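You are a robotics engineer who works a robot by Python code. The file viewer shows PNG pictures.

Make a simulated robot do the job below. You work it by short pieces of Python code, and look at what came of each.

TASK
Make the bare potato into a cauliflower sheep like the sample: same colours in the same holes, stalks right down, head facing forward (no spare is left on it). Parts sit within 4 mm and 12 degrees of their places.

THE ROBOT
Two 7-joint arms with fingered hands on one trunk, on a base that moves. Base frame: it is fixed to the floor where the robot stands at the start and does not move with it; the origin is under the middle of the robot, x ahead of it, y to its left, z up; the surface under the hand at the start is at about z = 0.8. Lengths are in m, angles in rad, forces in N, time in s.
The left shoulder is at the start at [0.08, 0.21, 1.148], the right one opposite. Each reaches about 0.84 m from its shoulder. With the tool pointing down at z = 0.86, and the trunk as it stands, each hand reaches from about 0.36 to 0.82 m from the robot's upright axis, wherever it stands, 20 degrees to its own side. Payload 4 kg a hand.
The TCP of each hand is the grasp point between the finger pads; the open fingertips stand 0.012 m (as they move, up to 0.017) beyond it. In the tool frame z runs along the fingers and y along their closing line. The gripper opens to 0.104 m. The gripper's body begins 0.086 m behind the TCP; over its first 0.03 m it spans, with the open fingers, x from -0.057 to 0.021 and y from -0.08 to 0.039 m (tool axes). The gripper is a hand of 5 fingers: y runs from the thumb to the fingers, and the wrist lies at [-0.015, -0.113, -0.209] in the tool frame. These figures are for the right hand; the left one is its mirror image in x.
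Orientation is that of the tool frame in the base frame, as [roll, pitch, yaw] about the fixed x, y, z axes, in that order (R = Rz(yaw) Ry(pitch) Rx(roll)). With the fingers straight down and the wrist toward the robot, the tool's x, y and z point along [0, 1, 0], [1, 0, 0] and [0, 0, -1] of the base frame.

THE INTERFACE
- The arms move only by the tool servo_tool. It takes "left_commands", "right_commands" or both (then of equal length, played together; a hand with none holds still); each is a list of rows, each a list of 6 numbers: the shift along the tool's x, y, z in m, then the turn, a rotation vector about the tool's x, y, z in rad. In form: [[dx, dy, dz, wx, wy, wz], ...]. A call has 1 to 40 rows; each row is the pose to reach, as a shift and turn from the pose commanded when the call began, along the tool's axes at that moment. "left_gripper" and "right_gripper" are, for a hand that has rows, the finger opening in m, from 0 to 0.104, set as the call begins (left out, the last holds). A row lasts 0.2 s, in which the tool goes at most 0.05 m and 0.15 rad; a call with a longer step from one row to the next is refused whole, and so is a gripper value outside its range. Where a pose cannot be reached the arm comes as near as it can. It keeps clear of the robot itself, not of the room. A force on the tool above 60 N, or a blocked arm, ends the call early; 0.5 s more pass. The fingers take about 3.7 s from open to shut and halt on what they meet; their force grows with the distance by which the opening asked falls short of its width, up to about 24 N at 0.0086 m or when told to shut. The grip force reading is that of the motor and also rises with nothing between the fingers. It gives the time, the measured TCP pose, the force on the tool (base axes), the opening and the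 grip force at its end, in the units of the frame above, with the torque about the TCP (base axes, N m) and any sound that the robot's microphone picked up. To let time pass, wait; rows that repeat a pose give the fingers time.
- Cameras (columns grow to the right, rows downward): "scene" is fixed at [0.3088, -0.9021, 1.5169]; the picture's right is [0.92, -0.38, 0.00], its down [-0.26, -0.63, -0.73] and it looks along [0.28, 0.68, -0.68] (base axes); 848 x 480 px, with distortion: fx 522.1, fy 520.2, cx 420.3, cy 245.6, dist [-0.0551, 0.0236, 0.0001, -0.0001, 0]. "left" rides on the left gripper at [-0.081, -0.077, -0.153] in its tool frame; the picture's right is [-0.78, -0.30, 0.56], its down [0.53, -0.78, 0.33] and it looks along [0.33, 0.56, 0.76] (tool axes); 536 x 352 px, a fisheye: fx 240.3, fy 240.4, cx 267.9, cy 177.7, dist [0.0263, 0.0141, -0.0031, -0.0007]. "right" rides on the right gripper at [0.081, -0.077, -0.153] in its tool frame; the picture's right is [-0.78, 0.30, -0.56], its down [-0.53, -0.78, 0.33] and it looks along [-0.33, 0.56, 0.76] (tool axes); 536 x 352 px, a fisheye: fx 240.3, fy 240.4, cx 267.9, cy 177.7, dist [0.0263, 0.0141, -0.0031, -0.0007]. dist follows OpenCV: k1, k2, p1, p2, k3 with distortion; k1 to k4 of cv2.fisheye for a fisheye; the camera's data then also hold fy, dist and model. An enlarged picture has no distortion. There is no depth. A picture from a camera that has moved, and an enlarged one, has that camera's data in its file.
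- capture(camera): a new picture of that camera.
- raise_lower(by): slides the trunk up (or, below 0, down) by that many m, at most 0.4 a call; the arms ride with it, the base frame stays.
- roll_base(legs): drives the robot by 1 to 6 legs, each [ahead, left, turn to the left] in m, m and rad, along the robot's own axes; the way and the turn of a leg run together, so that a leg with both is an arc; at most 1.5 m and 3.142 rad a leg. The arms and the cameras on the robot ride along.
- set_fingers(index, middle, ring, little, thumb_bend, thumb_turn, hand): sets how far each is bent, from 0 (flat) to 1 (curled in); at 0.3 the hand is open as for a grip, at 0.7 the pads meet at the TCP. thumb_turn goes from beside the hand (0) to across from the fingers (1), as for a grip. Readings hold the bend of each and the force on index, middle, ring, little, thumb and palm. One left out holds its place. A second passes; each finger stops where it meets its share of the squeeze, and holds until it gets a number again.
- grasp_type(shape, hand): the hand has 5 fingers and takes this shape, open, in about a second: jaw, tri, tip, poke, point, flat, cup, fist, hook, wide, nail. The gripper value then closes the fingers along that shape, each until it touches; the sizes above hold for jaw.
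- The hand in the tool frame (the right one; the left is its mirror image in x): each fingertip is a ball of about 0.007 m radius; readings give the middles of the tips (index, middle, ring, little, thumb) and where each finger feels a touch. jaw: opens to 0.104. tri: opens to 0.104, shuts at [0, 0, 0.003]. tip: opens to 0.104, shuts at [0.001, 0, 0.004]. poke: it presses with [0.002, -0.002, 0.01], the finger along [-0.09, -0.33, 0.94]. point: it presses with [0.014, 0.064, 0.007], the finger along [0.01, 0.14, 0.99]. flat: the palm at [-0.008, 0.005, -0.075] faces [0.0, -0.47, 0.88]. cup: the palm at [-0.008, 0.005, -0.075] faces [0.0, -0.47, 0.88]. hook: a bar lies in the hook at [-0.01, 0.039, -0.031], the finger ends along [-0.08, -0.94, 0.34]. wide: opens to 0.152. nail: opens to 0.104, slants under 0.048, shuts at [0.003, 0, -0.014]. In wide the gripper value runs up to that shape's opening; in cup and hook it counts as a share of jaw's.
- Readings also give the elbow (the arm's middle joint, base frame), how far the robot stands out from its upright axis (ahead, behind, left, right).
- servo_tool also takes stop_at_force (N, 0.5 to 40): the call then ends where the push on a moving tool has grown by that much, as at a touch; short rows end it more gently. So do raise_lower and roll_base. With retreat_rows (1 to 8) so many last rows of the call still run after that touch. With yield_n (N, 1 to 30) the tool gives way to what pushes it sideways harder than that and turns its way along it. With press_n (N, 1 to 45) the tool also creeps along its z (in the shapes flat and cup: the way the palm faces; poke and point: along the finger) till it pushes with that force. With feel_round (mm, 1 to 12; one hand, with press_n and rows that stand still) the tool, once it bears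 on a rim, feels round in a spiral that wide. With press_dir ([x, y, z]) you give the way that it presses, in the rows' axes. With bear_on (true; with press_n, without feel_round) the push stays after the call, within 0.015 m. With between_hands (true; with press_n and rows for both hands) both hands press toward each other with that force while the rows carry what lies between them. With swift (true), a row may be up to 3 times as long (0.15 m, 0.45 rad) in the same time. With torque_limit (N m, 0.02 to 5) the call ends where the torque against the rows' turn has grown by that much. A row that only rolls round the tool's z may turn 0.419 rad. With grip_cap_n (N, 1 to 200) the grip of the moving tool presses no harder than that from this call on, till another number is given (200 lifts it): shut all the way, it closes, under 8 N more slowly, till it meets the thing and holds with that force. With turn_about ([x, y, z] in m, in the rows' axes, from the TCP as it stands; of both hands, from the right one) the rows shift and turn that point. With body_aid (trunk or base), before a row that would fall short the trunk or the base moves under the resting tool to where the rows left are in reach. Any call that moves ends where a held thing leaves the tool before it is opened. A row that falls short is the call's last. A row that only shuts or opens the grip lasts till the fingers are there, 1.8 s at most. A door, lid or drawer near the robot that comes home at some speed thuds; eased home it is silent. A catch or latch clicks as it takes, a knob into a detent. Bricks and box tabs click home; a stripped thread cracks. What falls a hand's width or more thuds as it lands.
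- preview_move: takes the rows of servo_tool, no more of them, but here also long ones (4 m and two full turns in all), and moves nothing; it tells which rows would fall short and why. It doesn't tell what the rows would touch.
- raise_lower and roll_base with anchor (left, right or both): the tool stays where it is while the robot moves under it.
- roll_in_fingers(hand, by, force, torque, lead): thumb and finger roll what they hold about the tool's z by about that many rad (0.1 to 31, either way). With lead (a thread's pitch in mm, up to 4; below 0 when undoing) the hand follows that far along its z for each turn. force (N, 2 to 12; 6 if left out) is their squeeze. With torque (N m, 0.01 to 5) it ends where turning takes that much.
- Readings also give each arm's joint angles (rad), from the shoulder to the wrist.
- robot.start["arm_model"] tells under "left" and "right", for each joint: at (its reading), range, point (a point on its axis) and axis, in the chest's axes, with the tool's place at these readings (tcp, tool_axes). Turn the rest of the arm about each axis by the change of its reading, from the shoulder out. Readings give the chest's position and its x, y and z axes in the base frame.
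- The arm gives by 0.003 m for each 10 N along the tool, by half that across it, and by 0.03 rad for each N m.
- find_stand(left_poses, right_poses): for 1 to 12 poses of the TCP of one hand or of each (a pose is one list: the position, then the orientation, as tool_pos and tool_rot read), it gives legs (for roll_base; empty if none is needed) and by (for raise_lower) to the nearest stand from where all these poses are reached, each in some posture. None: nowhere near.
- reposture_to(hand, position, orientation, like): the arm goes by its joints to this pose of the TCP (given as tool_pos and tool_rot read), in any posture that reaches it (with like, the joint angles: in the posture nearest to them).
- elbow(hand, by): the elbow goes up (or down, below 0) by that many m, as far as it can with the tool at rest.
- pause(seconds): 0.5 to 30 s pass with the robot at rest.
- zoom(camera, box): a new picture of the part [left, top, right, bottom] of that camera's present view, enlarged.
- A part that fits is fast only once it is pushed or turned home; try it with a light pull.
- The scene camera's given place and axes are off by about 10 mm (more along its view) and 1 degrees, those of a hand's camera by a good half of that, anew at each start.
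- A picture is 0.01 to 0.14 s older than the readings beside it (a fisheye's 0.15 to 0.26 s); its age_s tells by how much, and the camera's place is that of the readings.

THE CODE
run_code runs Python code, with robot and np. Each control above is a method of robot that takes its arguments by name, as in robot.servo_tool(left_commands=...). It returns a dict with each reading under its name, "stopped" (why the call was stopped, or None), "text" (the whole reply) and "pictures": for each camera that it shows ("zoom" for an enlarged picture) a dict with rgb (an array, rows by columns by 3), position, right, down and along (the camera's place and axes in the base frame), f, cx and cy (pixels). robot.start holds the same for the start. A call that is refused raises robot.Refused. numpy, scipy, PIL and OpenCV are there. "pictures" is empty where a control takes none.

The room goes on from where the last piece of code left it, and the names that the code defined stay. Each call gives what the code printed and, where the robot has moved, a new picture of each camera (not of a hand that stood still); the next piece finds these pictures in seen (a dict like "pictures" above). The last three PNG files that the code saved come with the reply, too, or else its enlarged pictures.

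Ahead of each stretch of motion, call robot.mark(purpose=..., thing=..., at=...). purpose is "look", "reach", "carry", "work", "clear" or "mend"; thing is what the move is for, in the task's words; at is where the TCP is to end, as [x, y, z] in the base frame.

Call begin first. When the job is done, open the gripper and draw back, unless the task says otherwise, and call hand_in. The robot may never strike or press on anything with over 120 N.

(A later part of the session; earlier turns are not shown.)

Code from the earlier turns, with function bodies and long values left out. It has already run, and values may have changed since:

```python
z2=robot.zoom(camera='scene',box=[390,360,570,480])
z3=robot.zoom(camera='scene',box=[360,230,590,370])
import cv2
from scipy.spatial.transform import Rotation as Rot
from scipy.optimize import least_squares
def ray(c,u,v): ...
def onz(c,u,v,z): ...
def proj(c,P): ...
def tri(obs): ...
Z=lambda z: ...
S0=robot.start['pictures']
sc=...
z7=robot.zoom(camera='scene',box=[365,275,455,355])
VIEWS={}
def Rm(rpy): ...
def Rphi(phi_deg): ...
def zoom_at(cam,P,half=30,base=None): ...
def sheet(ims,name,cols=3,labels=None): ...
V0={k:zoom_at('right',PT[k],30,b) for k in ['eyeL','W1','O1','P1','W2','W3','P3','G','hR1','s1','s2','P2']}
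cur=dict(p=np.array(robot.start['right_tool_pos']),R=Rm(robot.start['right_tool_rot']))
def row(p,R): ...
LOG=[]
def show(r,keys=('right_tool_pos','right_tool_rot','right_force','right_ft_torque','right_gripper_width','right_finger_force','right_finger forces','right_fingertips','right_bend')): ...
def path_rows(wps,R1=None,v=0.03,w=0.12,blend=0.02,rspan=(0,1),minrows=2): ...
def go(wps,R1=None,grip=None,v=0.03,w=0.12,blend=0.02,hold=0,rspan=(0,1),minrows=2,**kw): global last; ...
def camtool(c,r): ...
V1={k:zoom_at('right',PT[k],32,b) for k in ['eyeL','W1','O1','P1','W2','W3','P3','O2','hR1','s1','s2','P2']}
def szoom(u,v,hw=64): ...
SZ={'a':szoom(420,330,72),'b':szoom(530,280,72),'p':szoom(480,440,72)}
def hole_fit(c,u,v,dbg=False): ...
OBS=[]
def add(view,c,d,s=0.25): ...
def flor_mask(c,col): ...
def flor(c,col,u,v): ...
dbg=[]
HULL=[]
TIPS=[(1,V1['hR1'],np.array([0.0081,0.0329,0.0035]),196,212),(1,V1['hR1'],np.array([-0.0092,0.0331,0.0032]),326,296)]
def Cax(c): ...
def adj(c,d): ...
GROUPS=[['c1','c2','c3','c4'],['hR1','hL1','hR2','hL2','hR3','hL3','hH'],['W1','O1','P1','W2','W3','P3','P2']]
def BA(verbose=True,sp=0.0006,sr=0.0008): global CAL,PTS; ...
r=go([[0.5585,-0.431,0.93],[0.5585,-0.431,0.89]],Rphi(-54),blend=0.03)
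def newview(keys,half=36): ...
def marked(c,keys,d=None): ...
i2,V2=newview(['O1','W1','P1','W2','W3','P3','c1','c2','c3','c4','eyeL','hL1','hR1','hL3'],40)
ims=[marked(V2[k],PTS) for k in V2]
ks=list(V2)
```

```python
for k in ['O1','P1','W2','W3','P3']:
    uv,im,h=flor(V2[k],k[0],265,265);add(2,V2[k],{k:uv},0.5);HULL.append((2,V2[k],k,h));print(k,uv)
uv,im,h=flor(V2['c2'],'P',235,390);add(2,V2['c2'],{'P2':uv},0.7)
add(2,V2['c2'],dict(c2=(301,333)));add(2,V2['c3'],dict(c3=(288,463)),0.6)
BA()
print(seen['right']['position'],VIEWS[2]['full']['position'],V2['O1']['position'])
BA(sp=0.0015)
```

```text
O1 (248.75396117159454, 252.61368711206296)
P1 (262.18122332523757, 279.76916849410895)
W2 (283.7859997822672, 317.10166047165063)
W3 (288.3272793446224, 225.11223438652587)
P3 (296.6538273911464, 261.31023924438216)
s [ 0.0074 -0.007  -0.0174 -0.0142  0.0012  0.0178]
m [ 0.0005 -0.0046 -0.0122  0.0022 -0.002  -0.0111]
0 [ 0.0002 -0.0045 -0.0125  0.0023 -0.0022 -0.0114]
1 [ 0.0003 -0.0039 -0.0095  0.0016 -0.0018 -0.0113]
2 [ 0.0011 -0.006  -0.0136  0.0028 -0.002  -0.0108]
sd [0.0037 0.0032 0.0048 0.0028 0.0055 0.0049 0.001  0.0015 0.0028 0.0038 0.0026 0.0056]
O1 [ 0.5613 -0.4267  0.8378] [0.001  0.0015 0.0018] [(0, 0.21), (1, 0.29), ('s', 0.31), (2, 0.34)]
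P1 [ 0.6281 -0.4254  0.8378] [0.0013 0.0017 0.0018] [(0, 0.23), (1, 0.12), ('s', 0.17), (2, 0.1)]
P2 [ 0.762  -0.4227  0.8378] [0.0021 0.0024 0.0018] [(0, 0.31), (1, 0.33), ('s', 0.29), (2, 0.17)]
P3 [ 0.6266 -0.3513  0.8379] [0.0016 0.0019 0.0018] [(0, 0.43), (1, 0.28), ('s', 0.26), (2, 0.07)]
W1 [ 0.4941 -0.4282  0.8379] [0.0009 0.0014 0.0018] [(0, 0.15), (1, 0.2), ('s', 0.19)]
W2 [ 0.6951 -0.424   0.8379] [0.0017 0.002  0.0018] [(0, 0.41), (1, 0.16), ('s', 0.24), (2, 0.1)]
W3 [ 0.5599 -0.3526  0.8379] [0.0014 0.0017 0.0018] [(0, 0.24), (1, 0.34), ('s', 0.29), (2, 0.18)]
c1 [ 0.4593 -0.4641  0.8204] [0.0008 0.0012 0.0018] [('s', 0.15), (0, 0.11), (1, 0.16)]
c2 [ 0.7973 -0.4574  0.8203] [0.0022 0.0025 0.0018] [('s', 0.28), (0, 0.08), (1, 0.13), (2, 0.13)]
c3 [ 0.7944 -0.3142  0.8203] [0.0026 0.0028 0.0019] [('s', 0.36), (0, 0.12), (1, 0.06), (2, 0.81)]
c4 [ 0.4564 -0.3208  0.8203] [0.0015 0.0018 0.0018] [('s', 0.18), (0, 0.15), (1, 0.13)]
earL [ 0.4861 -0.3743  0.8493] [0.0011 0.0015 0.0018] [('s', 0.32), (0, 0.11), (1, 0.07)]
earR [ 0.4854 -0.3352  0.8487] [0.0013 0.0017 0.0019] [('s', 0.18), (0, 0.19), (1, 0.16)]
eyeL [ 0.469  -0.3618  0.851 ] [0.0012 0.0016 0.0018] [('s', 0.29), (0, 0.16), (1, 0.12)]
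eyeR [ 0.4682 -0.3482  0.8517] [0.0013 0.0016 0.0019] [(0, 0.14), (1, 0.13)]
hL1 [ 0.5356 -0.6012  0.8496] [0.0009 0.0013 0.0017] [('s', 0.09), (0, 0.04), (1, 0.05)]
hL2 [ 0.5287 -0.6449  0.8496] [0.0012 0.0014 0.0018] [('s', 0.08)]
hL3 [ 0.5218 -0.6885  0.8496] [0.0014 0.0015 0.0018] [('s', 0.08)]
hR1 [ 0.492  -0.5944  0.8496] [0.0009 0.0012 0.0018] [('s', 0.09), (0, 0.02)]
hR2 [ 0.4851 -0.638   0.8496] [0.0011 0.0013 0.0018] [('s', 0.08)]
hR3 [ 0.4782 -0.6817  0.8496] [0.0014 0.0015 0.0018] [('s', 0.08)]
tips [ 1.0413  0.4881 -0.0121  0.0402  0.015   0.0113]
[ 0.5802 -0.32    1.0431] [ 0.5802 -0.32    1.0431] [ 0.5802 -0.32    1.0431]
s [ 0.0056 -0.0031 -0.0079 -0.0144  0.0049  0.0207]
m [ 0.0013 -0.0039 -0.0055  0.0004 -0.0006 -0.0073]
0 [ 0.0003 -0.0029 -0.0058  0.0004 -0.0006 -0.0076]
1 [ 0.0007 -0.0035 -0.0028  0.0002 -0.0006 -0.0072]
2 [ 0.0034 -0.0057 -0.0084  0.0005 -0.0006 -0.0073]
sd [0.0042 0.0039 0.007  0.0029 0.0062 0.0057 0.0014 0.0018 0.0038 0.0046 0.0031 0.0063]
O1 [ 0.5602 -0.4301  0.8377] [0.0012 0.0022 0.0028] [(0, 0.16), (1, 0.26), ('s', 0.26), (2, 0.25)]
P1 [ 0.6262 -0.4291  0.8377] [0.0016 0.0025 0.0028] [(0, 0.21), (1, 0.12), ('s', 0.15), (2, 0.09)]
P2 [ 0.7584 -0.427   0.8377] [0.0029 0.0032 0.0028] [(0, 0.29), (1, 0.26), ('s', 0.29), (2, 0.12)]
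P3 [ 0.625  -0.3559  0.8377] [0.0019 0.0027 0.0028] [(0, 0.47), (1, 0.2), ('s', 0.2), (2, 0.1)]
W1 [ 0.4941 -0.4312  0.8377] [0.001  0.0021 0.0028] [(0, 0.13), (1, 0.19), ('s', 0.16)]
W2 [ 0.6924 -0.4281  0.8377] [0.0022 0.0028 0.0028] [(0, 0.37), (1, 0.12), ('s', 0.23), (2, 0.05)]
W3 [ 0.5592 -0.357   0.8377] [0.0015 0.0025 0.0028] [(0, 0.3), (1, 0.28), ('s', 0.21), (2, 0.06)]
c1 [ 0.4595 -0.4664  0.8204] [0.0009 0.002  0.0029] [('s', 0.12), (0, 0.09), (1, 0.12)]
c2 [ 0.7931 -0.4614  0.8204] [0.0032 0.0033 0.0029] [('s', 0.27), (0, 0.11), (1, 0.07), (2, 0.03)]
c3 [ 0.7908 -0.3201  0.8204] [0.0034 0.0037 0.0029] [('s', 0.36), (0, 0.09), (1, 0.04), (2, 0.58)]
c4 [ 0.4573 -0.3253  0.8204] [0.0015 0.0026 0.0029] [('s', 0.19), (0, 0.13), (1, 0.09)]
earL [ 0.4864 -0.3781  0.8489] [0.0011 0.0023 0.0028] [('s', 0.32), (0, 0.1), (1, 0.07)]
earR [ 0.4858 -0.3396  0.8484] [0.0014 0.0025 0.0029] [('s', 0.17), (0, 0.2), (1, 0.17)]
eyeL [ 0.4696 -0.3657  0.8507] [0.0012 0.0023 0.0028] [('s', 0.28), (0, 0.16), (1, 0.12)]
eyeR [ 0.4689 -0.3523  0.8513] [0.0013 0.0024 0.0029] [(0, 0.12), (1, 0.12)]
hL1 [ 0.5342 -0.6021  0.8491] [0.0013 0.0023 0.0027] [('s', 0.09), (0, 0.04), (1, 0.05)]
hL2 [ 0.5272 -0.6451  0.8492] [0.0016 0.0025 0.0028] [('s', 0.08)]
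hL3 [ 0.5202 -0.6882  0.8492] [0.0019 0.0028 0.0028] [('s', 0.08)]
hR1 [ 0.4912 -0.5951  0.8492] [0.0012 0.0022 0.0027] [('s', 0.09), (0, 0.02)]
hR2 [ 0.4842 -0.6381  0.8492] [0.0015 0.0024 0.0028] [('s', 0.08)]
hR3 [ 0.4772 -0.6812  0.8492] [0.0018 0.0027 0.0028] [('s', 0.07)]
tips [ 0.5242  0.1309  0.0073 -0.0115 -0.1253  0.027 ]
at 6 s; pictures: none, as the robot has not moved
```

```python
s2=Z(robot.zoom(camera='scene',box=[425,275,505,335]))
t2=Z(robot.zoom(camera='right',box=[250,160,314,224]))
def tipsw(r): return [np.array(r['right_tool_pos'])+Rm(r['right_tool_rot'])@np.array(t) for t in r['right_fingertips']]
lb=robot.capture(camera='left')['pictures']['left']
l2=zoom_at('left',np.array([0.56,-0.43,0.87]),30,lb)
sheet([marked(s2,tipsw(last)+['O1'],CAL['s']),marked(t2,tipsw(last),CAL[2]),marked(l2,tipsw(last)+['O1'],np.zeros(6)),lb],'a.png',cols=2)
```

```text
at 6 s; pictures: a.png
```

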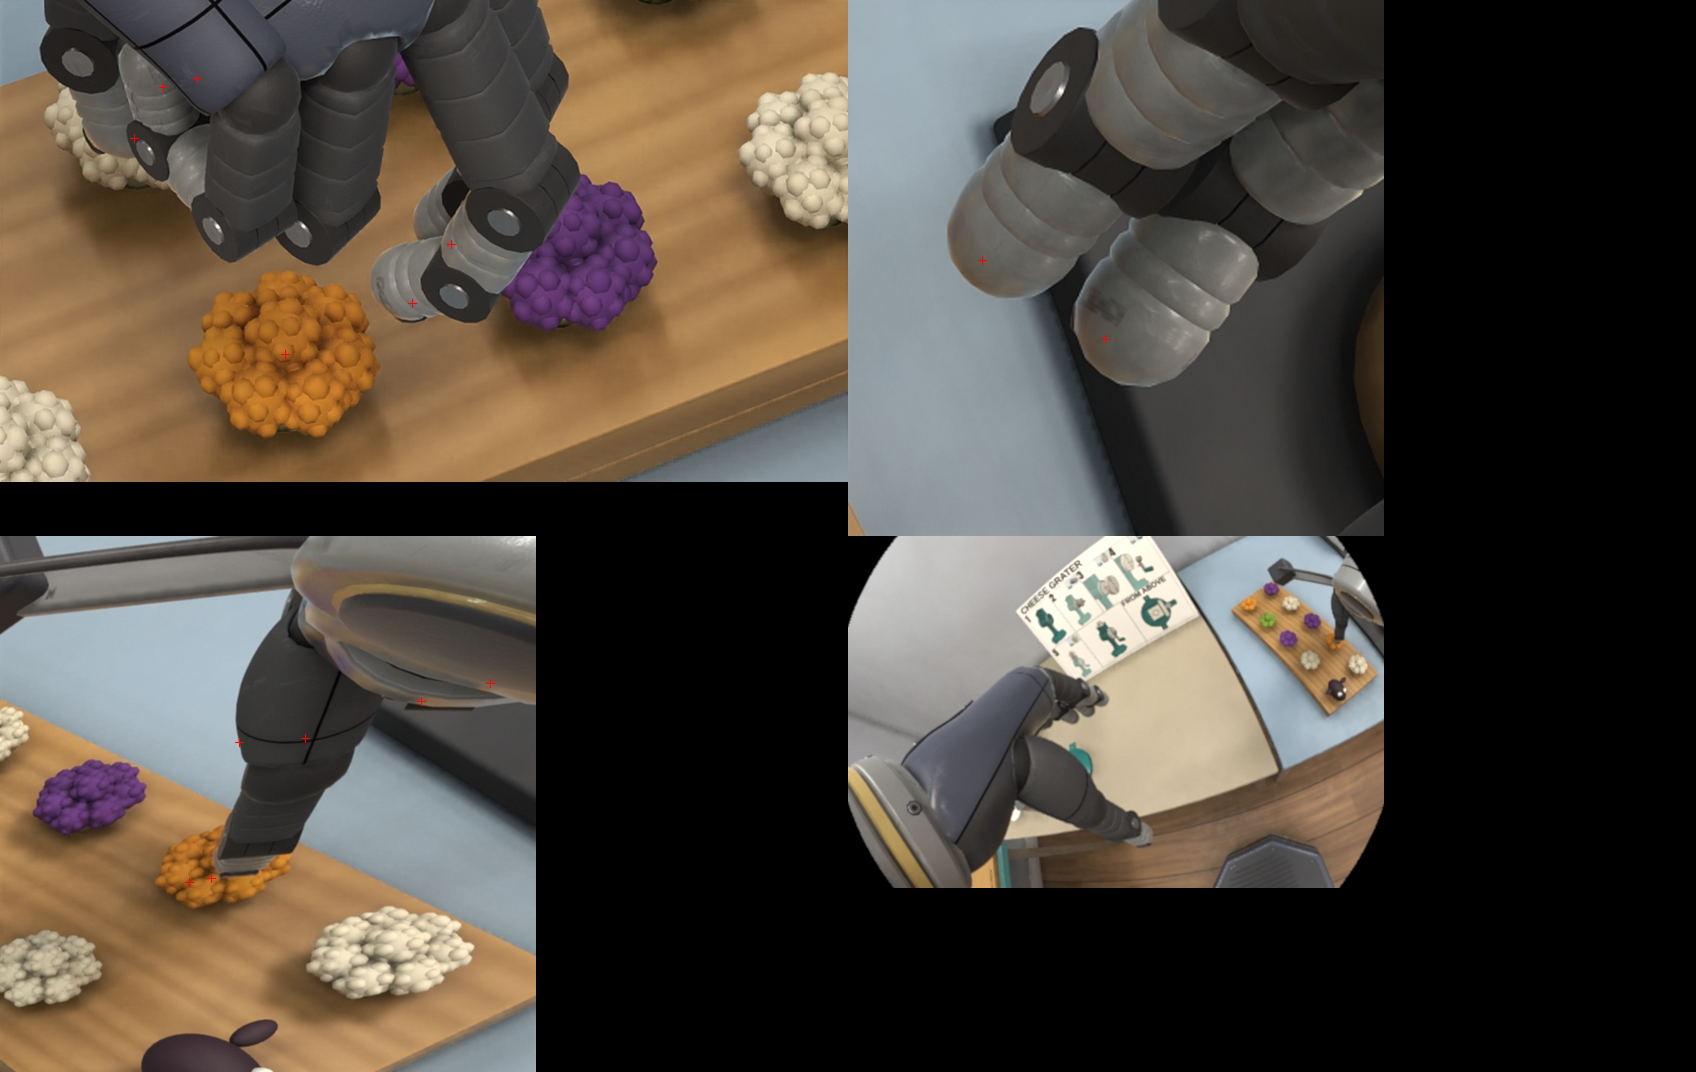

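```python
M0p=np.array([0.081,-0.077,-0.153]);M0R=Rot.from_matrix(np.mean([VIEWS[i]['R'].T@Cax(VIEWS[i]['full']) for i in VIEWS],axis=0)).as_matrix()
STIPS=[(2,s2,np.array([-0.0092,0.0331,0.0032]),406,284),(2,s2,np.array([0.0081,0.0329,0.0035]),448,224)]
TIPS+=[(2,t2,np.array([0.0081,0.0329,0.0035]),1012-848,235),(2,t2,np.array([-0.0092,0.0331,0.0032]),1139-848,323)]
def locray(c,u,v):
    d=np.linalg.solve(Cax(c),ray(c,u,v)[1]);return d/np.linalg.norm(d)
def Rread(v): # mean of the tool's and the camera's read orientation
    return Rot.from_matrix([VIEWS[v]['R'],Rot.from_matrix(Cax(VIEWS[v]['full'])).as_matrix()@M0R.T]).mean().as_matrix()
def setcam(c,p,C):
    o=dict(c);o['position']=p;o['right'],o['down'],o['along']=C.T;return o
SC0=Rot.from_matrix(Cax(S0['scene'])).as_matrix();SP0=S0['scene']['position']
from scipy.sparse import lil_matrix
def BA2(verbose=True,sp=0.0015,sr=0.002):
    global PTS,MOUNT,SCN,TOOL
    names=sorted({o[2] for o in OBS});views=sorted({o[0] for o in OBS if o[0]!='s'})
    x0=np.concatenate([np.zeros(12+6*len(views))]+[PTS[n] for n in names])
    loc=[locray(o[1],o[3],o[4]) for o in OBS];loct=[locray(t[1],t[3],t[4]) for t in TIPS];locs=[locray(t[1],t[3],t[4]) for t in STIPS]
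    RR={v:Rread(v) for v in views};E=lambda w:cv2.Rodrigues(np.array(w,float))[0]
    def un(x):
        C={'s':(SP0+SC0@x[:3],SC0@E(x[3:6])),'m':(M0p+M0R@x[6:9],M0R@E(x[9:12]))};T={}
        for i,v in enumerate(views):
            T[v]=(VIEWS[v]['pos']+x[12+6*i:15+6*i],E(x[15+6*i:18+6*i])@RR[v]);C[v]=(T[v][0]+T[v][1]@C['m'][0],T[v][1]@C['m'][1])
        return C,T,dict(zip(names,x[12+6*len(views):].reshape(-1,3)))
    def e(c,l,P):
        q=c[1].T@(P-c[0]);return (q-l*(q@l))*1000
    def f(x):
        C,T,P=un(x);r=[]
        for o,l in zip(OBS,loc): r.append(e(C[o[0]],l,P[o[2]])/o[5])
        for t,l in zip(TIPS,loct): r.append(e(C['m'],l,t[2])/0.8)
        for t,l in zip(STIPS,locs): r.append(e(C['s'],l,T[t[0]][0]+T[t[0]][1]@t[2])/0.7)
        r+= [x[:3]/np.array([.008,.008,.015]),x[3:6]/0.02,x[6:9]/np.array([.004,.004,.007]),x[9:12]/0.01]
        for i in range(len(views)): r+=[x[12+6*i:15+6*i]/sp,x[15+6*i:18+6*i]/sr]
        for g in GROUPS:
            z=np.array([P[n][2] for n in g if n in P]);r.append((z-z.mean())/0.0002)
        return np.concatenate(r)
    s=least_squares(f,x0,x_scale=0.001,loss='soft_l1',f_scale=2);C,TOOL,P=un(s.x);PTS.update(P);MOUNT=C['m'];SCN=C['s']
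    sd=np.sqrt(np.diag(np.linalg.inv(s.jac.T@s.jac)));r=f(s.x)
    print('cost',s.cost,'scene',s.x[:6],'mount',s.x[6:12],'sd',sd[6:12])
    for i,v in enumerate(views): print(' view',v,VIEWS[v]['pos'],s.x[12+6*i:18+6*i])
    if verbose:
        for i,n in enumerate(names): print(n,PTS[n],[(o[0],round(float(np.linalg.norm(r[3*j:3*j+3])*o[5]),2)) for j,o in enumerate(OBS) if o[2]==n])
        print('tips',r[3*len(OBS):3*len(OBS)+3*len(TIPS)+3*len(STIPS)])
BA2()
print('O1 from TCP',PTS['O1']-TOOL[2][0])
BA2(False,sp=0.0015,sr=0.005);print('O1 from TCP',PTS['O1']-TOOL[2][0])
BA2(False,sp=0.003,sr=0.002);print('O1 from TCP',PTS['O1']-TOOL[2][0])
def vcam(v,c):
    if v=='s': return setcam(c,*SCN)
    if v=='m': return setcam(c,*MOUNT)
    return setcam(c,TOOL[v][0]+TOOL[v][1]@MOUNT[0],TOOL[v][1]@MOUNT[1])
for v,c,k,h in HULL:
    if k in('W3','O1') and v in(1,2):
        P=np.array([onz(vcam(v,c),*p,PTS[k][2]) for p in h]);d=np.linalg.norm(P-PTS[k],axis=1);print(v,k,d.mean(),d.min(),d.max())
```

```text
cost 14.903734492415147 scene [ 0.0056 -0.002  -0.0101 -0.0141  0.0055  0.0216] mount [ 0.0004 -0.0045 -0.0053  0.0005 -0.0007 -0.0058] sd [0.0008 0.0011 0.0024 0.0044 0.0033 0.0057]
 view 0 [ 0.388  -0.4591  1.0517] [-0.0004  0.0003 -0.0006 -0.0009  0.0002  0.    ]
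 view 1 [ 0.4742 -0.444   1.0009] [-0.0001 -0.0004 -0.0026 -0.0001  0.0007 -0.0003]
 view 2 [ 0.5587 -0.4305  0.8895] [ 0.0004  0.0002  0.0041  0.0005 -0.0013  0.0003]
O1 [ 0.5608 -0.43    0.8354] [(0, 0.23), (1, 0.16), ('s', 0.28), (2, 0.27)]
P1 [ 0.627  -0.4291  0.8354] [(0, 0.28), (1, 0.15), ('s', 0.17), (2, 0.25)]
P2 [ 0.7599 -0.4272  0.8354] [(0, 0.27), (1, 0.28), ('s', 0.25), (2, 0.09)]
P3 [ 0.6259 -0.3556  0.8355] [(0, 0.54), (1, 0.2), ('s', 0.16), (2, 0.25)]
W1 [ 0.4944 -0.4311  0.8355] [(0, 0.12), (1, 0.18), ('s', 0.13)]
W2 [ 0.6935 -0.4282  0.8355] [(0, 0.42), (1, 0.14), ('s', 0.09), (2, 0.16)]
W3 [ 0.5598 -0.3565  0.8355] [(0, 0.4), (1, 0.17), ('s', 0.16), (2, 0.09)]
c1 [ 0.4597 -0.4664  0.8181] [('s', 0.06), (0, 0.08), (1, 0.1)]
c2 [ 0.7948 -0.4618  0.818 ] [('s', 0.27), (0, 0.15), (1, 0.06), (2, 0.06)]
c3 [ 0.7926 -0.3198  0.8181] [('s', 0.31), (0, 0.08), (1, 0.05), (2, 0.52)]
c4 [ 0.4576 -0.3247  0.8181] [('s', 0.13), (0, 0.11), (1, 0.07)]
earL [ 0.4868 -0.3777  0.8467] [('s', 0.27), (0, 0.08), (1, 0.07)]
earR [ 0.4862 -0.3391  0.8462] [('s', 0.08), (0, 0.19), (1, 0.17)]
eyeL [ 0.4699 -0.3653  0.8485] [('s', 0.27), (0, 0.17), (1, 0.11)]
eyeR [ 0.4692 -0.3519  0.849 ] [(0, 0.12), (1, 0.12)]
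hL1 [ 0.5346 -0.6028  0.8468] [('s', 0.02), (0, 0.03), (1, 0.01)]
hL2 [ 0.5275 -0.646   0.8468] [('s', 0.0)]
hL3 [ 0.5205 -0.6892  0.8468] [('s', 0.0)]
hR1 [ 0.4914 -0.5957  0.8468] [('s', 0.01), (0, 0.01)]
hR2 [ 0.4844 -0.6389  0.8468] [('s', 0.0)]
hR3 [ 0.4773 -0.6822  0.8468] [('s', 0.0)]
tips [ 0.5453  0.8058 -0.0405 -0.252   0.3724 -0.0145  0.2925  1.0183 -0.0479 -0.1005  0.0462  0.0031  1.5078 -0.4886 -0.062   0.7017 -0.1118 -0.052 ]
O1 from TCP [ 0.0017  0.0004 -0.0582]
cost 13.74765948536375 scene [ 0.0057 -0.0019 -0.009  -0.0149  0.0056  0.0209] mount [ 0.0006 -0.004  -0.0041  0.002  -0.0015 -0.0052] sd [0.001  0.0012 0.0025 0.0051 0.0043 0.006 ]
 view 0 [ 0.388  -0.4591  1.0517] [-0.0006  0.0004 -0.0005 -0.003   0.0007 -0.0002]
 view 1 [ 0.4742 -0.444   1.0009] [ 0.0001 -0.0002 -0.0024 -0.0004  0.0022 -0.0005]
 view 2 [ 0.5587 -0.4305  0.8895] [ 0.0004 -0.0001  0.0035  0.0024 -0.0041  0.0013]
O1 from TCP [ 0.0019  0.0002 -0.058 ]
cost 11.360998277394629 scene [ 0.005  -0.0017 -0.003  -0.0144  0.0059  0.0215] mount [ 0.0004 -0.0043 -0.0034  0.0007 -0.0005 -0.0056] sd [0.0008 0.0011 0.0029 0.0048 0.0035 0.0061]
 view 0 [ 0.388  -0.4591  1.0517] [ 0.0003  0.0004 -0.0016 -0.0009  0.     -0.    ]
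 view 1 [ 0.4742 -0.444   1.0009] [-0.0004 -0.0004 -0.003   0.0001  0.0002 -0.0002]
 view 2 [ 0.5587 -0.4305  0.8895] [-0.0006  0.0002  0.0052  0.0005 -0.0007  0.0003]
O1 from TCP [ 0.0018  0.0001 -0.0578]
1 O1 0.019749471548671793 0.018312777750673845 0.020596089048755244
1 W3 0.019707199315453793 0.017984882856348007 0.020656009305060997
2 O1 0.01976241539636702 0.01845118528395011 0.02092531933413301
2 W3 0.01954583294364004 0.017681611796029353 0.020822671611771232
at 6 s; pictures: none, as the robot has not moved
```

```python
r=robot.pause(seconds=0.5);show(r);print(r['chest position'],r['right_joint angles'],last['chest position'],last['right_joint angles'])
b=robot.capture(camera='right')['pictures']['right'];print(b['position'],b['age_s'])
zz=zoom_at('right',PTS['O1'],40,b)
uv=flor(zz,'O',265,265)[0];print(locray(zz,*uv),locray(V2['O1'],248.75,252.6))
AM=robot.start['arm_model']['right']
def fk(r):
    q=np.array(r['right_joint angles'])-np.array(AM['at']);R=np.eye(3);t=np.zeros(3)
    for qi,p,a in zip(q,AM['point'],AM['axis']):
        Ri=Rot.from_rotvec(qi*np.array(a)).as_matrix();t=t+R@(np.array(p)-Ri@np.array(p));R=R@Ri
    CA=np.array(r['chest axes']).T
    return np.array(r['chest position'])+CA@(R@np.array(AM['tcp'])+t)
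for x in [robot.start]+LOG+[r]: print(fk(x)-np.array(x['right_tool_pos']))
```

```text
stopped: None t 6.5
   right_tool_pos [0.5586, -0.4304, 0.8899]
   right_tool_rot [3.141, 0.004, 0.629]
   right_force [0.3, 0.1, -0.3]
   right_ft_torque [0.01, -0.02, -0.03]
   right_gripper_width 0.0517
   right_finger_force 0.0
   right_finger forces [0.0, 0.0, 0.1, 0.0, 0.1, 0.0]
   right_fingertips [[0.0081, 0.0329, 0.0035], [-0.0092, 0.0331, 0.0032], [-0.0249, -0.0069, -0.0548], [-0.0354, -0.0082, -0.0616], [-0.0008, -0.0342, 0.0015]]
   right_bend [0.5, 0.5, 0.95, 0.96, 0.5, 1.0]
[0.0034, -0.0016, 1.1482] [0.984, 1.089, -1.155, 1.45, 0.41, -1.613, 1.108] [0.0035, -0.0016, 1.1482] [0.984, 1.089, -1.155, 1.449, 0.41, -1.613, 1.108]
[ 0.58   -0.32    1.0435] 0.243
[-0.1225  0.229   0.9657] [-0.1383  0.2313  0.963 ]
[-0.0015  0.001   0.0025]
[-0.0021  0.0013  0.0025]
[-0.0015  0.0017  0.0033]
[-0.0014  0.0019  0.0031]
at 6 s; pictures: scene, 067_zoom.png
```

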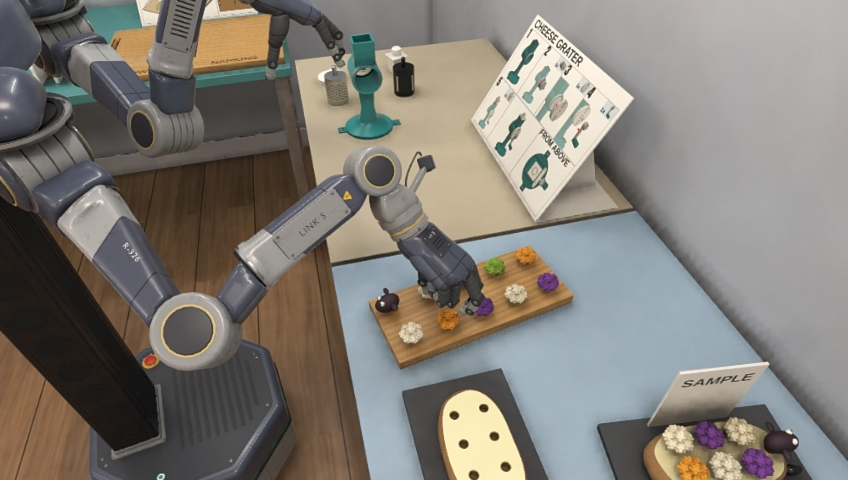

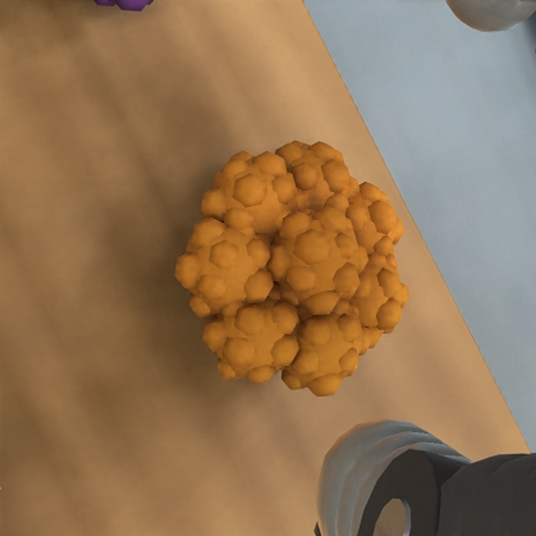

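```python
last=r;LOG.append(r)
def nowcam(c,r=None):
    r=last if r is None else r
    R=Rm(r['right_tool_rot']);return setcam(c,np.array(r['right_tool_pos'])+R@MOUNT[0],R@MOUNT[1])
def newview(keys,half=40):
    i=max(VIEWS)+1;b=robot.capture(camera='right')['pictures']['right']
    ba=nowcam(b);V={}
    for k in keys:
        u,v=proj(ba,PTS[k])
        if 5<u<531 and 5<v<347: V[k]=zoom_at('right',PTS[k],half,ba)
    VIEWS[i]=dict(z=V,full=b,pos=np.array(last['right_tool_pos']),R=Rm(last['right_tool_rot']))
    print('view',i,camtool(b,last)[0]);return i,V
def marked(ca,keys):
    im=ca['rgb'].copy()
    for k in keys:
        u,v=proj(ca,PTS[k] if isinstance(k,str) else k)
        if 0<u<im.shape[1] and 0<v<im.shape[0]: cv2.drawMarker(im,(int(round(u)),int(round(v))),(255,0,0),cv2.MARKER_CROSS,9,1)
    return im
i3,V3=newview(['O1','P1','W2','W3','P3','c2'],40)
for k in ['O1','P1','W2','W3','P3']:
    uv,im,h=flor(V3[k],k[0],265,265);add(3,V3[k],{k:uv},0.5);HULL.append((3,V3[k],k,h))
uv,im,h=flor(V3['c2'],'P',235,390);add(3,V3['c2'],{'P2':uv},0.7)
s3=Z(robot.zoom(camera='scene',box=[425,275,505,335]))
res=cv2.matchTemplate(s3['rgb'],s2['rgb'][245:325,385:490],cv2.TM_CCOEFF_NORMED);dx,dy=np.array(cv2.minMaxLoc(res)[3])-(385,245);print(dx,dy)
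STIPS=[(3,s3,np.array([-0.0092,0.0331,0.0032]),406+dx,284+dy),(3,s3,np.array([0.0081,0.0329,0.0035]),448+dx,224+dy)]
import inspect
LOOSE={2:30,1:3}
def BA2(verbose=True,sp=0.0005,sr=0.001):
    global PTS,MOUNT,SCN,TOOL
    names=sorted({o[2] for o in OBS});views=sorted({o[0] for o in OBS if o[0]!='s'})
    x0=np.concatenate([np.zeros(12+6*len(views))]+[PTS[n] for n in names])
    loc=[locray(o[1],o[3],o[4]) for o in OBS];loct=[locray(t[1],t[3],t[4]) for t in TIPS];locs=[locray(t[1],t[3],t[4]) for t in STIPS]
    RR={v:Rread(v) for v in views};E=lambda w:cv2.Rodrigues(np.array(w,float))[0]
    def un(x):
        C={'s':(SP0+SC0@x[:3],SC0@E(x[3:6])),'m':(M0p+M0R@x[6:9],M0R@E(x[9:12]))};T={}
        for i,v in enumerate(views):
            T[v]=(VIEWS[v]['pos']+x[12+6*i:15+6*i],E(x[15+6*i:18+6*i])@RR[v]);C[v]=(T[v][0]+T[v][1]@C['m'][0],T[v][1]@C['m'][1])
        return C,T,dict(zip(names,x[12+6*len(views):].reshape(-1,3)))
    def e(c,l,P):
        q=c[1].T@(P-c[0]);return (q-l*(q@l))*1000
    def f(x):
        C,T,P=un(x);r=[]
        for o,l in zip(OBS,loc): r.append(e(C[o[0]],l,P[o[2]])/o[5])
        for t,l in zip(TIPS,loct): r.append(e(C['m'],l,t[2])/0.8)
        for t,l in zip(STIPS,locs): r.append(e(C['s'],l,T[t[0]][0]+T[t[0]][1]@t[2])/0.7)
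        r+= [x[:3]/np.array([.008,.008,.015]),x[3:6]/0.02,x[6:9]/np.array([.004,.004,.007]),x[9:12]/0.01]
        for i,v in enumerate(views): r+=[x[12+6*i:15+6*i]/sp/LOOSE.get(v,1),x[15+6*i:18+6*i]/sr/LOOSE.get(v,1)]
        for g in GROUPS:
            z=np.array([P[n][2] for n in g if n in P]);r.append((z-z.mean())/0.0002)
        return np.concatenate(r)
    s=least_squares(f,x0,x_scale=0.001,loss='soft_l1',f_scale=2);C,TOOL,P=un(s.x);PTS.update(P);MOUNT=C['m'];SCN=C['s']
    sd=np.sqrt(np.diag(np.linalg.inv(s.jac.T@s.jac)));r=f(s.x)
    print('cost',s.cost,'scene',s.x[:6],'mount',s.x[6:12],'sd',sd[6:12])
    for i,v in enumerate(views): print(' view',v,VIEWS[v]['pos'],s.x[12+6*i:18+6*i])
    if verbose:
        for i,n in enumerate(names): print(n,PTS[n],[(o[0],round(float(np.linalg.norm(r[3*j:3*j+3])*o[5]),2)) for j,o in enumerate(OBS) if o[2]==n])
        print('tips',r[3*len(OBS):3*len(OBS)+3*len(TIPS)+3*len(STIPS)])
BA2();print('O1 from TCP',PTS['O1']-TOOL[3][0])
za=Z(robot.zoom(camera='right',box=[312,50,358,96]));zb=Z(robot.zoom(camera='right',box=[185,302,245,352]))
sheet([za,zb],'a.png')
```

```text
view 3 [ 0.0816 -0.0766 -0.154 ]
2 2
cost 7.075026103882637 scene [ 0.0052  0.0009  0.0036 -0.0147  0.0072  0.022 ] mount [ 0.0005 -0.0037  0.0026 -0.0005  0.0005 -0.0052] sd [0.0006 0.0008 0.0018 0.0029 0.0023 0.0046]
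 view 0 [ 0.388  -0.4591  1.0517] [-0.0002 -0.     -0.0001 -0.0001  0.0001  0.0001]
 view 1 [ 0.4742 -0.444   1.0009] [ 0.0006 -0.0001 -0.001   0.0005 -0.0001 -0.0002]
 view 2 [ 0.5587 -0.4305  0.8895] [-0.0002 -0.0001  0.0086  0.0053  0.001   0.0007]
 view 3 [ 0.5586 -0.4304  0.8899] [ 0.0002  0.      0.0002 -0.     -0.0001 -0.0001]
O1 [ 0.5598 -0.4329  0.8372] [(0, 0.11), (1, 0.23), ('s', 0.23), (2, 0.09), (3, 0.06)]
P1 [ 0.6248 -0.4321  0.8372] [(0, 0.16), (1, 0.16), ('s', 0.11), (2, 0.09), (3, 0.06)]
P2 [ 0.7551 -0.4304  0.8372] [(0, 0.27), (1, 0.24), ('s', 0.26), (2, 0.14), (3, 0.11)]
P3 [ 0.6238 -0.36    0.8372] [(0, 0.47), (1, 0.2), ('s', 0.1), (2, 0.06), (3, 0.14)]
W1 [ 0.4947 -0.4338  0.8372] [(0, 0.1), (1, 0.17), ('s', 0.1)]
W2 [ 0.69   -0.4313  0.8372] [(0, 0.3), (1, 0.16), ('s', 0.17), (2, 0.03), (3, 0.05)]
W3 [ 0.5589 -0.3609  0.8372] [(0, 0.3), (1, 0.25), ('s', 0.15), (2, 0.08), (3, 0.04)]
c1 [ 0.4607 -0.4684  0.8201] [('s', 0.04), (0, 0.09), (1, 0.1)]
c2 [ 0.7893 -0.4643  0.82  ] [('s', 0.21), (0, 0.11), (1, 0.08), (2, 0.02)]
c3 [ 0.7874 -0.3251  0.8201] [('s', 0.28), (0, 0.09), (1, 0.07), (2, 0.23)]
c4 [ 0.4588 -0.3295  0.8201] [('s', 0.15), (0, 0.11), (1, 0.09)]
earL [ 0.4873 -0.3815  0.8482] [('s', 0.29), (0, 0.09), (1, 0.06)]
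earR [ 0.4869 -0.3436  0.8476] [('s', 0.11), (0, 0.19), (1, 0.16)]
eyeL [ 0.4708 -0.3693  0.8499] [('s', 0.25), (0, 0.16), (1, 0.11)]
eyeR [ 0.4701 -0.3561  0.8505] [(0, 0.12), (1, 0.11)]
hL1 [ 0.5339 -0.6022  0.8483] [('s', 0.01), (0, 0.03), (1, 0.02)]
hL2 [ 0.5269 -0.6445  0.8483] [('s', 0.0)]
hL3 [ 0.5199 -0.6869  0.8483] [('s', 0.0)]
hR1 [ 0.4915 -0.5952  0.8484] [('s', 0.0), (0, 0.0)]
hR2 [ 0.4846 -0.6376  0.8483] [('s', 0.0)]
hR3 [ 0.4776 -0.6799  0.8483] [('s', 0.0)]
tips [ 0.2178  0.024  -0.0026  0.0656 -0.0116 -0.0038 -0.0254  0.2285 -0.01    0.2117 -0.3258  0.0139  0.4371  0.1357 -0.0529 -0.2615  0.2455 -0.0031]
O1 from TCP [ 0.0011 -0.0026 -0.0529]
at 6 s; pictures: a.png
```

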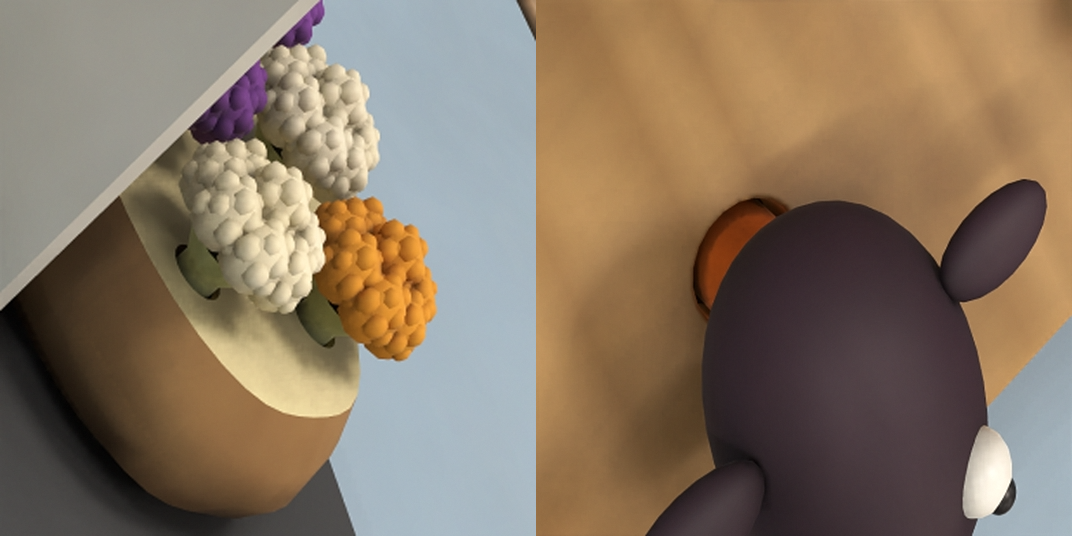

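```python
RG=Rphi(-53)
OFF=np.array([-0.0006,0.0,0.002])   # floret centre in the tool frame
p=PTS['O1']-RG@OFF
robot.mark(purpose='reach',thing='orange floret',at=p.tolist())
r=go([p],RG,v=0.015);show(r,('right_tool_pos','right_force'))
r=go([p],grip=0.0,grip_cap_n=12,minrows=5);print(r['text'][r['text'].find('right_tool_pos'):])
def handshot(half=42):
    b=robot.capture(camera='right')['pictures']['right']
    return zoom_at('right',np.array([0,0,0.008]),half,setcam(b,*MOUNT))
g0=handshot()
sheet([marked(nowcam(g0),['O1']+tipsw(last)),Z(robot.zoom(camera='scene',box=[405,285,495,345]))],'a.png')
```

```text
stopped: None t 7.8
   right_tool_pos [0.5584, -0.4319, 0.839]
   right_force [-0.8, -0.7, 0.1]
right_tool_pos: [0.5585, -0.4316, 0.839]
right_tool_rot: [3.139, 0.003, 0.646]
right_force: [-0.5, 0.7, 0.2]
right_mean force: [0.08, -0.03, 0.19]
right_ft_torque: [0.03, -0.01, 0.03]
right_gripper_width: 0.0329
right_finger_force: 11.8
right_shape: tri
right_bend: [0.58, 0.59, 1.0, 1.0, 0.57, 1.0]
right_finger forces: [5.5, 5.2, 0.1, 0.0, 10.7, 0.0]
right_fingertips: [[0.0092, 0.0232, 0.0048], [-0.0101, 0.0216, 0.0027], [-0.0252, -0.0067, -0.064], [-0.0359, -0.0071, -0.0684], [-0.0007, -0.0231, 0.0028]]
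right_touch: [[0.0066, 0.0169, 0.004], [-0.0068, 0.0177, 0.0038], -, -, [0.0011, -0.0178, 0.0037]]
right_joint angles: [1.014, 0.998, -1.225, 1.412, 0.346, -1.485, 1.121]
right_elbow: [0.1956, -0.4304, 0.979]
right joints allow a turn about the tool's z of: [1.571, -2.443]
trunk travel left (down, up): [-0.523, 0.317]
robot x, y, heading: [-0.0008, -0.003, -0.003]
stands out: [0.604, 0.27, 0.296, 0.504]
chest position: [0.0034, -0.0015, 1.1481]
chest axes: [[1.0, 0.0, -0.0025], [0.0, 1.0, 0.0019], [0.0025, -0.0019, 1.0]]
at 10 s; pictures: scene, right, a.png
```

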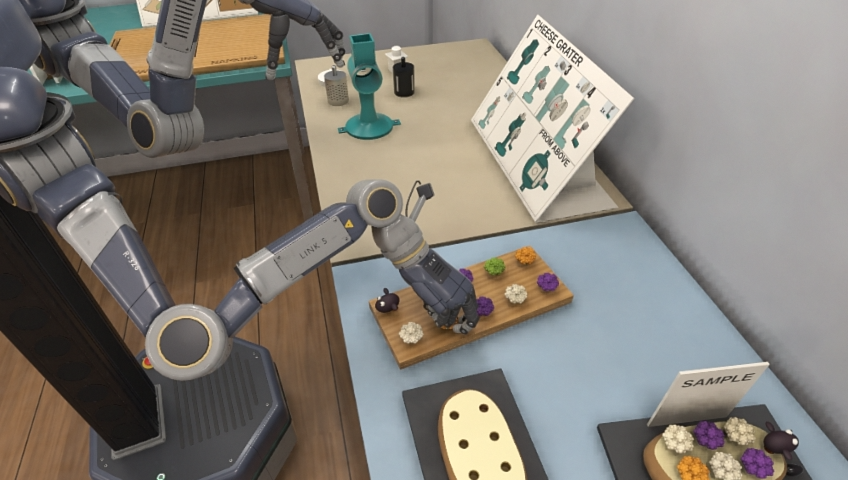

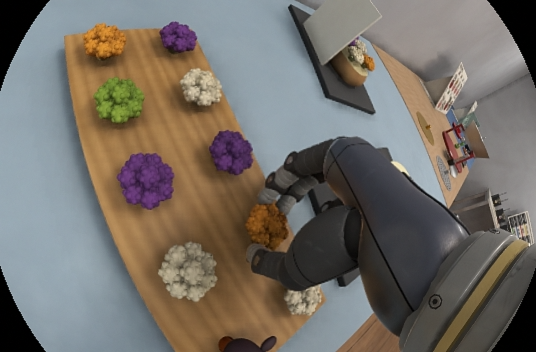

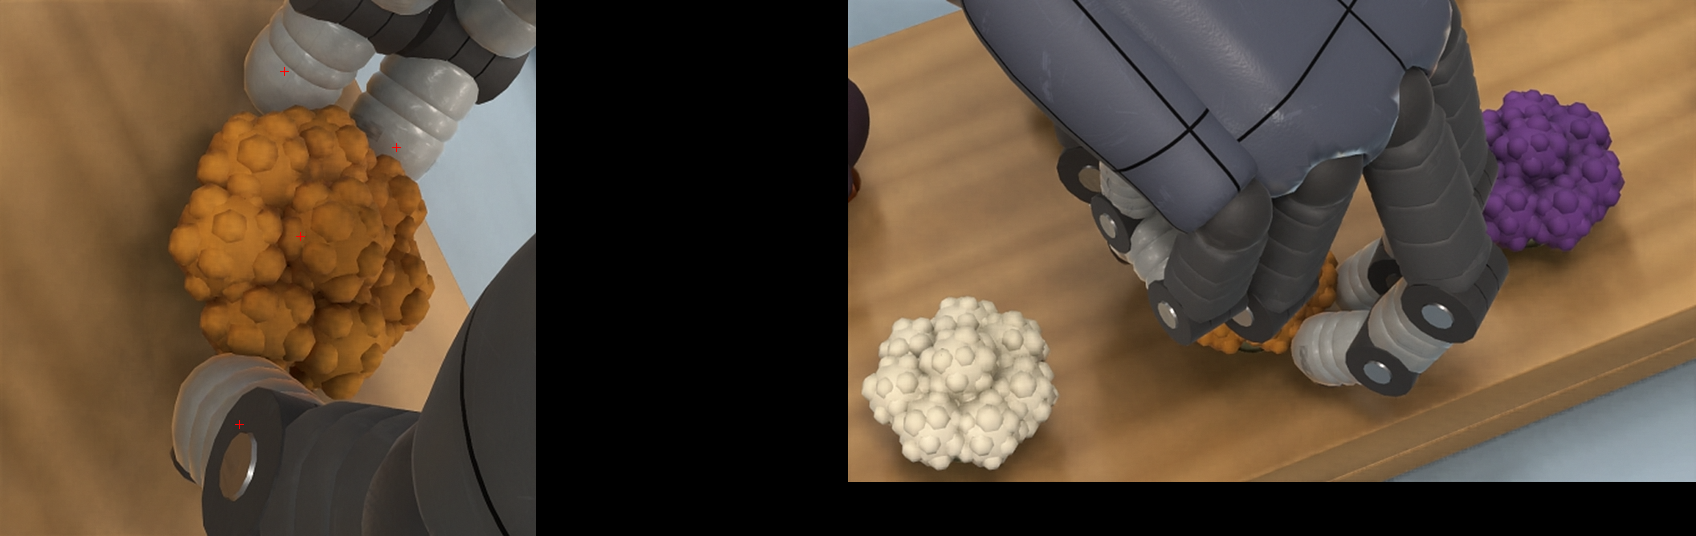

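```python
i4,V4=newview(['P1','W2','W3','P3','P2'],44)
for k in V4:
    uv,im,h=flor(V4[k],k[0],*proj(nowcam(V4[k]),PTS[k]));add(i4,V4[k],{k:uv},0.5);HULL.append((i4,V4[k],k,h))
zs4=Z(robot.zoom(camera='right',box=[333,42,379,88]))
BA2(False)
gr=last;inh=Rm(gr['right_tool_rot']).T@(PTS['O1']-np.array(gr['right_tool_pos']));print(inh)
H=PTS['hR1'];tgt=np.r_[(H-RG@OFF)[:2],0.893]
robot.mark(purpose='carry',thing='orange floret',at=[tgt[0],tgt[1],0.867])
r=go([np.r_[cur['p'][:2],0.868]],v=0.01,stop_at_force=12);show(r,('right_tool_pos','right_force','right_finger forces'))
if not r['stopped']:
    r=go([np.r_[cur['p'][:2],0.91],np.r_[tgt[:2],0.91],tgt],hold=2);show(r)
g1=handshot()
i5,V5=newview(['hL1','hR2','hL2','hL3','W1'],40)
sheet([g0,marked(nowcam(g1),PTS)]+[marked(nowcam(c),PTS) for c in V5.values()],'a.png')
sheet([szoom(470,420,72)],'b.png')
```

```text
view 4 [ 0.0813 -0.0757 -0.1532]
cost 8.5353463199794 scene [ 0.0059  0.0014  0.0052 -0.0145  0.0061  0.0218] mount [ 0.0005 -0.0038  0.003  -0.001   0.0004 -0.0062] sd [0.0006 0.0007 0.0014 0.0028 0.0021 0.0045]
 view 0 [ 0.388  -0.4591  1.0517] [-0.0003  0.     -0.0001 -0.      0.0001  0.0001]
 view 1 [ 0.4742 -0.444   1.0009] [ 0.0005 -0.     -0.001  -0.0001  0.     -0.0003]
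 view 2 [ 0.5587 -0.4305  0.8895] [-0.0007 -0.      0.0087  0.0043  0.001   0.0002]
 view 3 [ 0.5586 -0.4304  0.8899] [-0.0002  0.      0.0002 -0.     -0.     -0.0001]
 view 4 [ 0.5585 -0.4316  0.839 ] [ 0.0005 -0.      0.      0.      0.      0.0001]
[-0.0001  0.0016  0.0016]
stopped: None t 11.7
   right_tool_pos [0.5609, -0.4325, 0.87]
   right_force [0.6, -0.2, -0.3]
   right_finger forces [5.5, 5.2, 0.1, 0.1, 10.7, 0.0]
stopped: None t 14.1
   right_tool_pos [0.4916, -0.5954, 0.8941]
   right_tool_rot [3.139, 0.0, 0.647]
   right_force [-0.6, 0.3, -0.6]
   right_ft_torque [-0.02, -0.01, -0.02]
   right_gripper_width 0.0328
   right_finger_force 12.2
   right_finger forces [5.6, 5.0, 0.0, 0.0, 10.7, 0.0]
   right_fingertips [[0.0092, 0.0232, 0.0048], [-0.0101, 0.0216, 0.0027], [-0.0252, -0.0043, -0.066], [-0.0366, -0.0062, -0.0701], [0.0011, -0.0231, 0.0026]]
   right_bend [0.58, 0.59, 1.0, 1.0, 0.57, 1.0]
view 5 [ 0.0839 -0.0777 -0.1521]
at 14 s; pictures: scene, right, a.png, b.png
```

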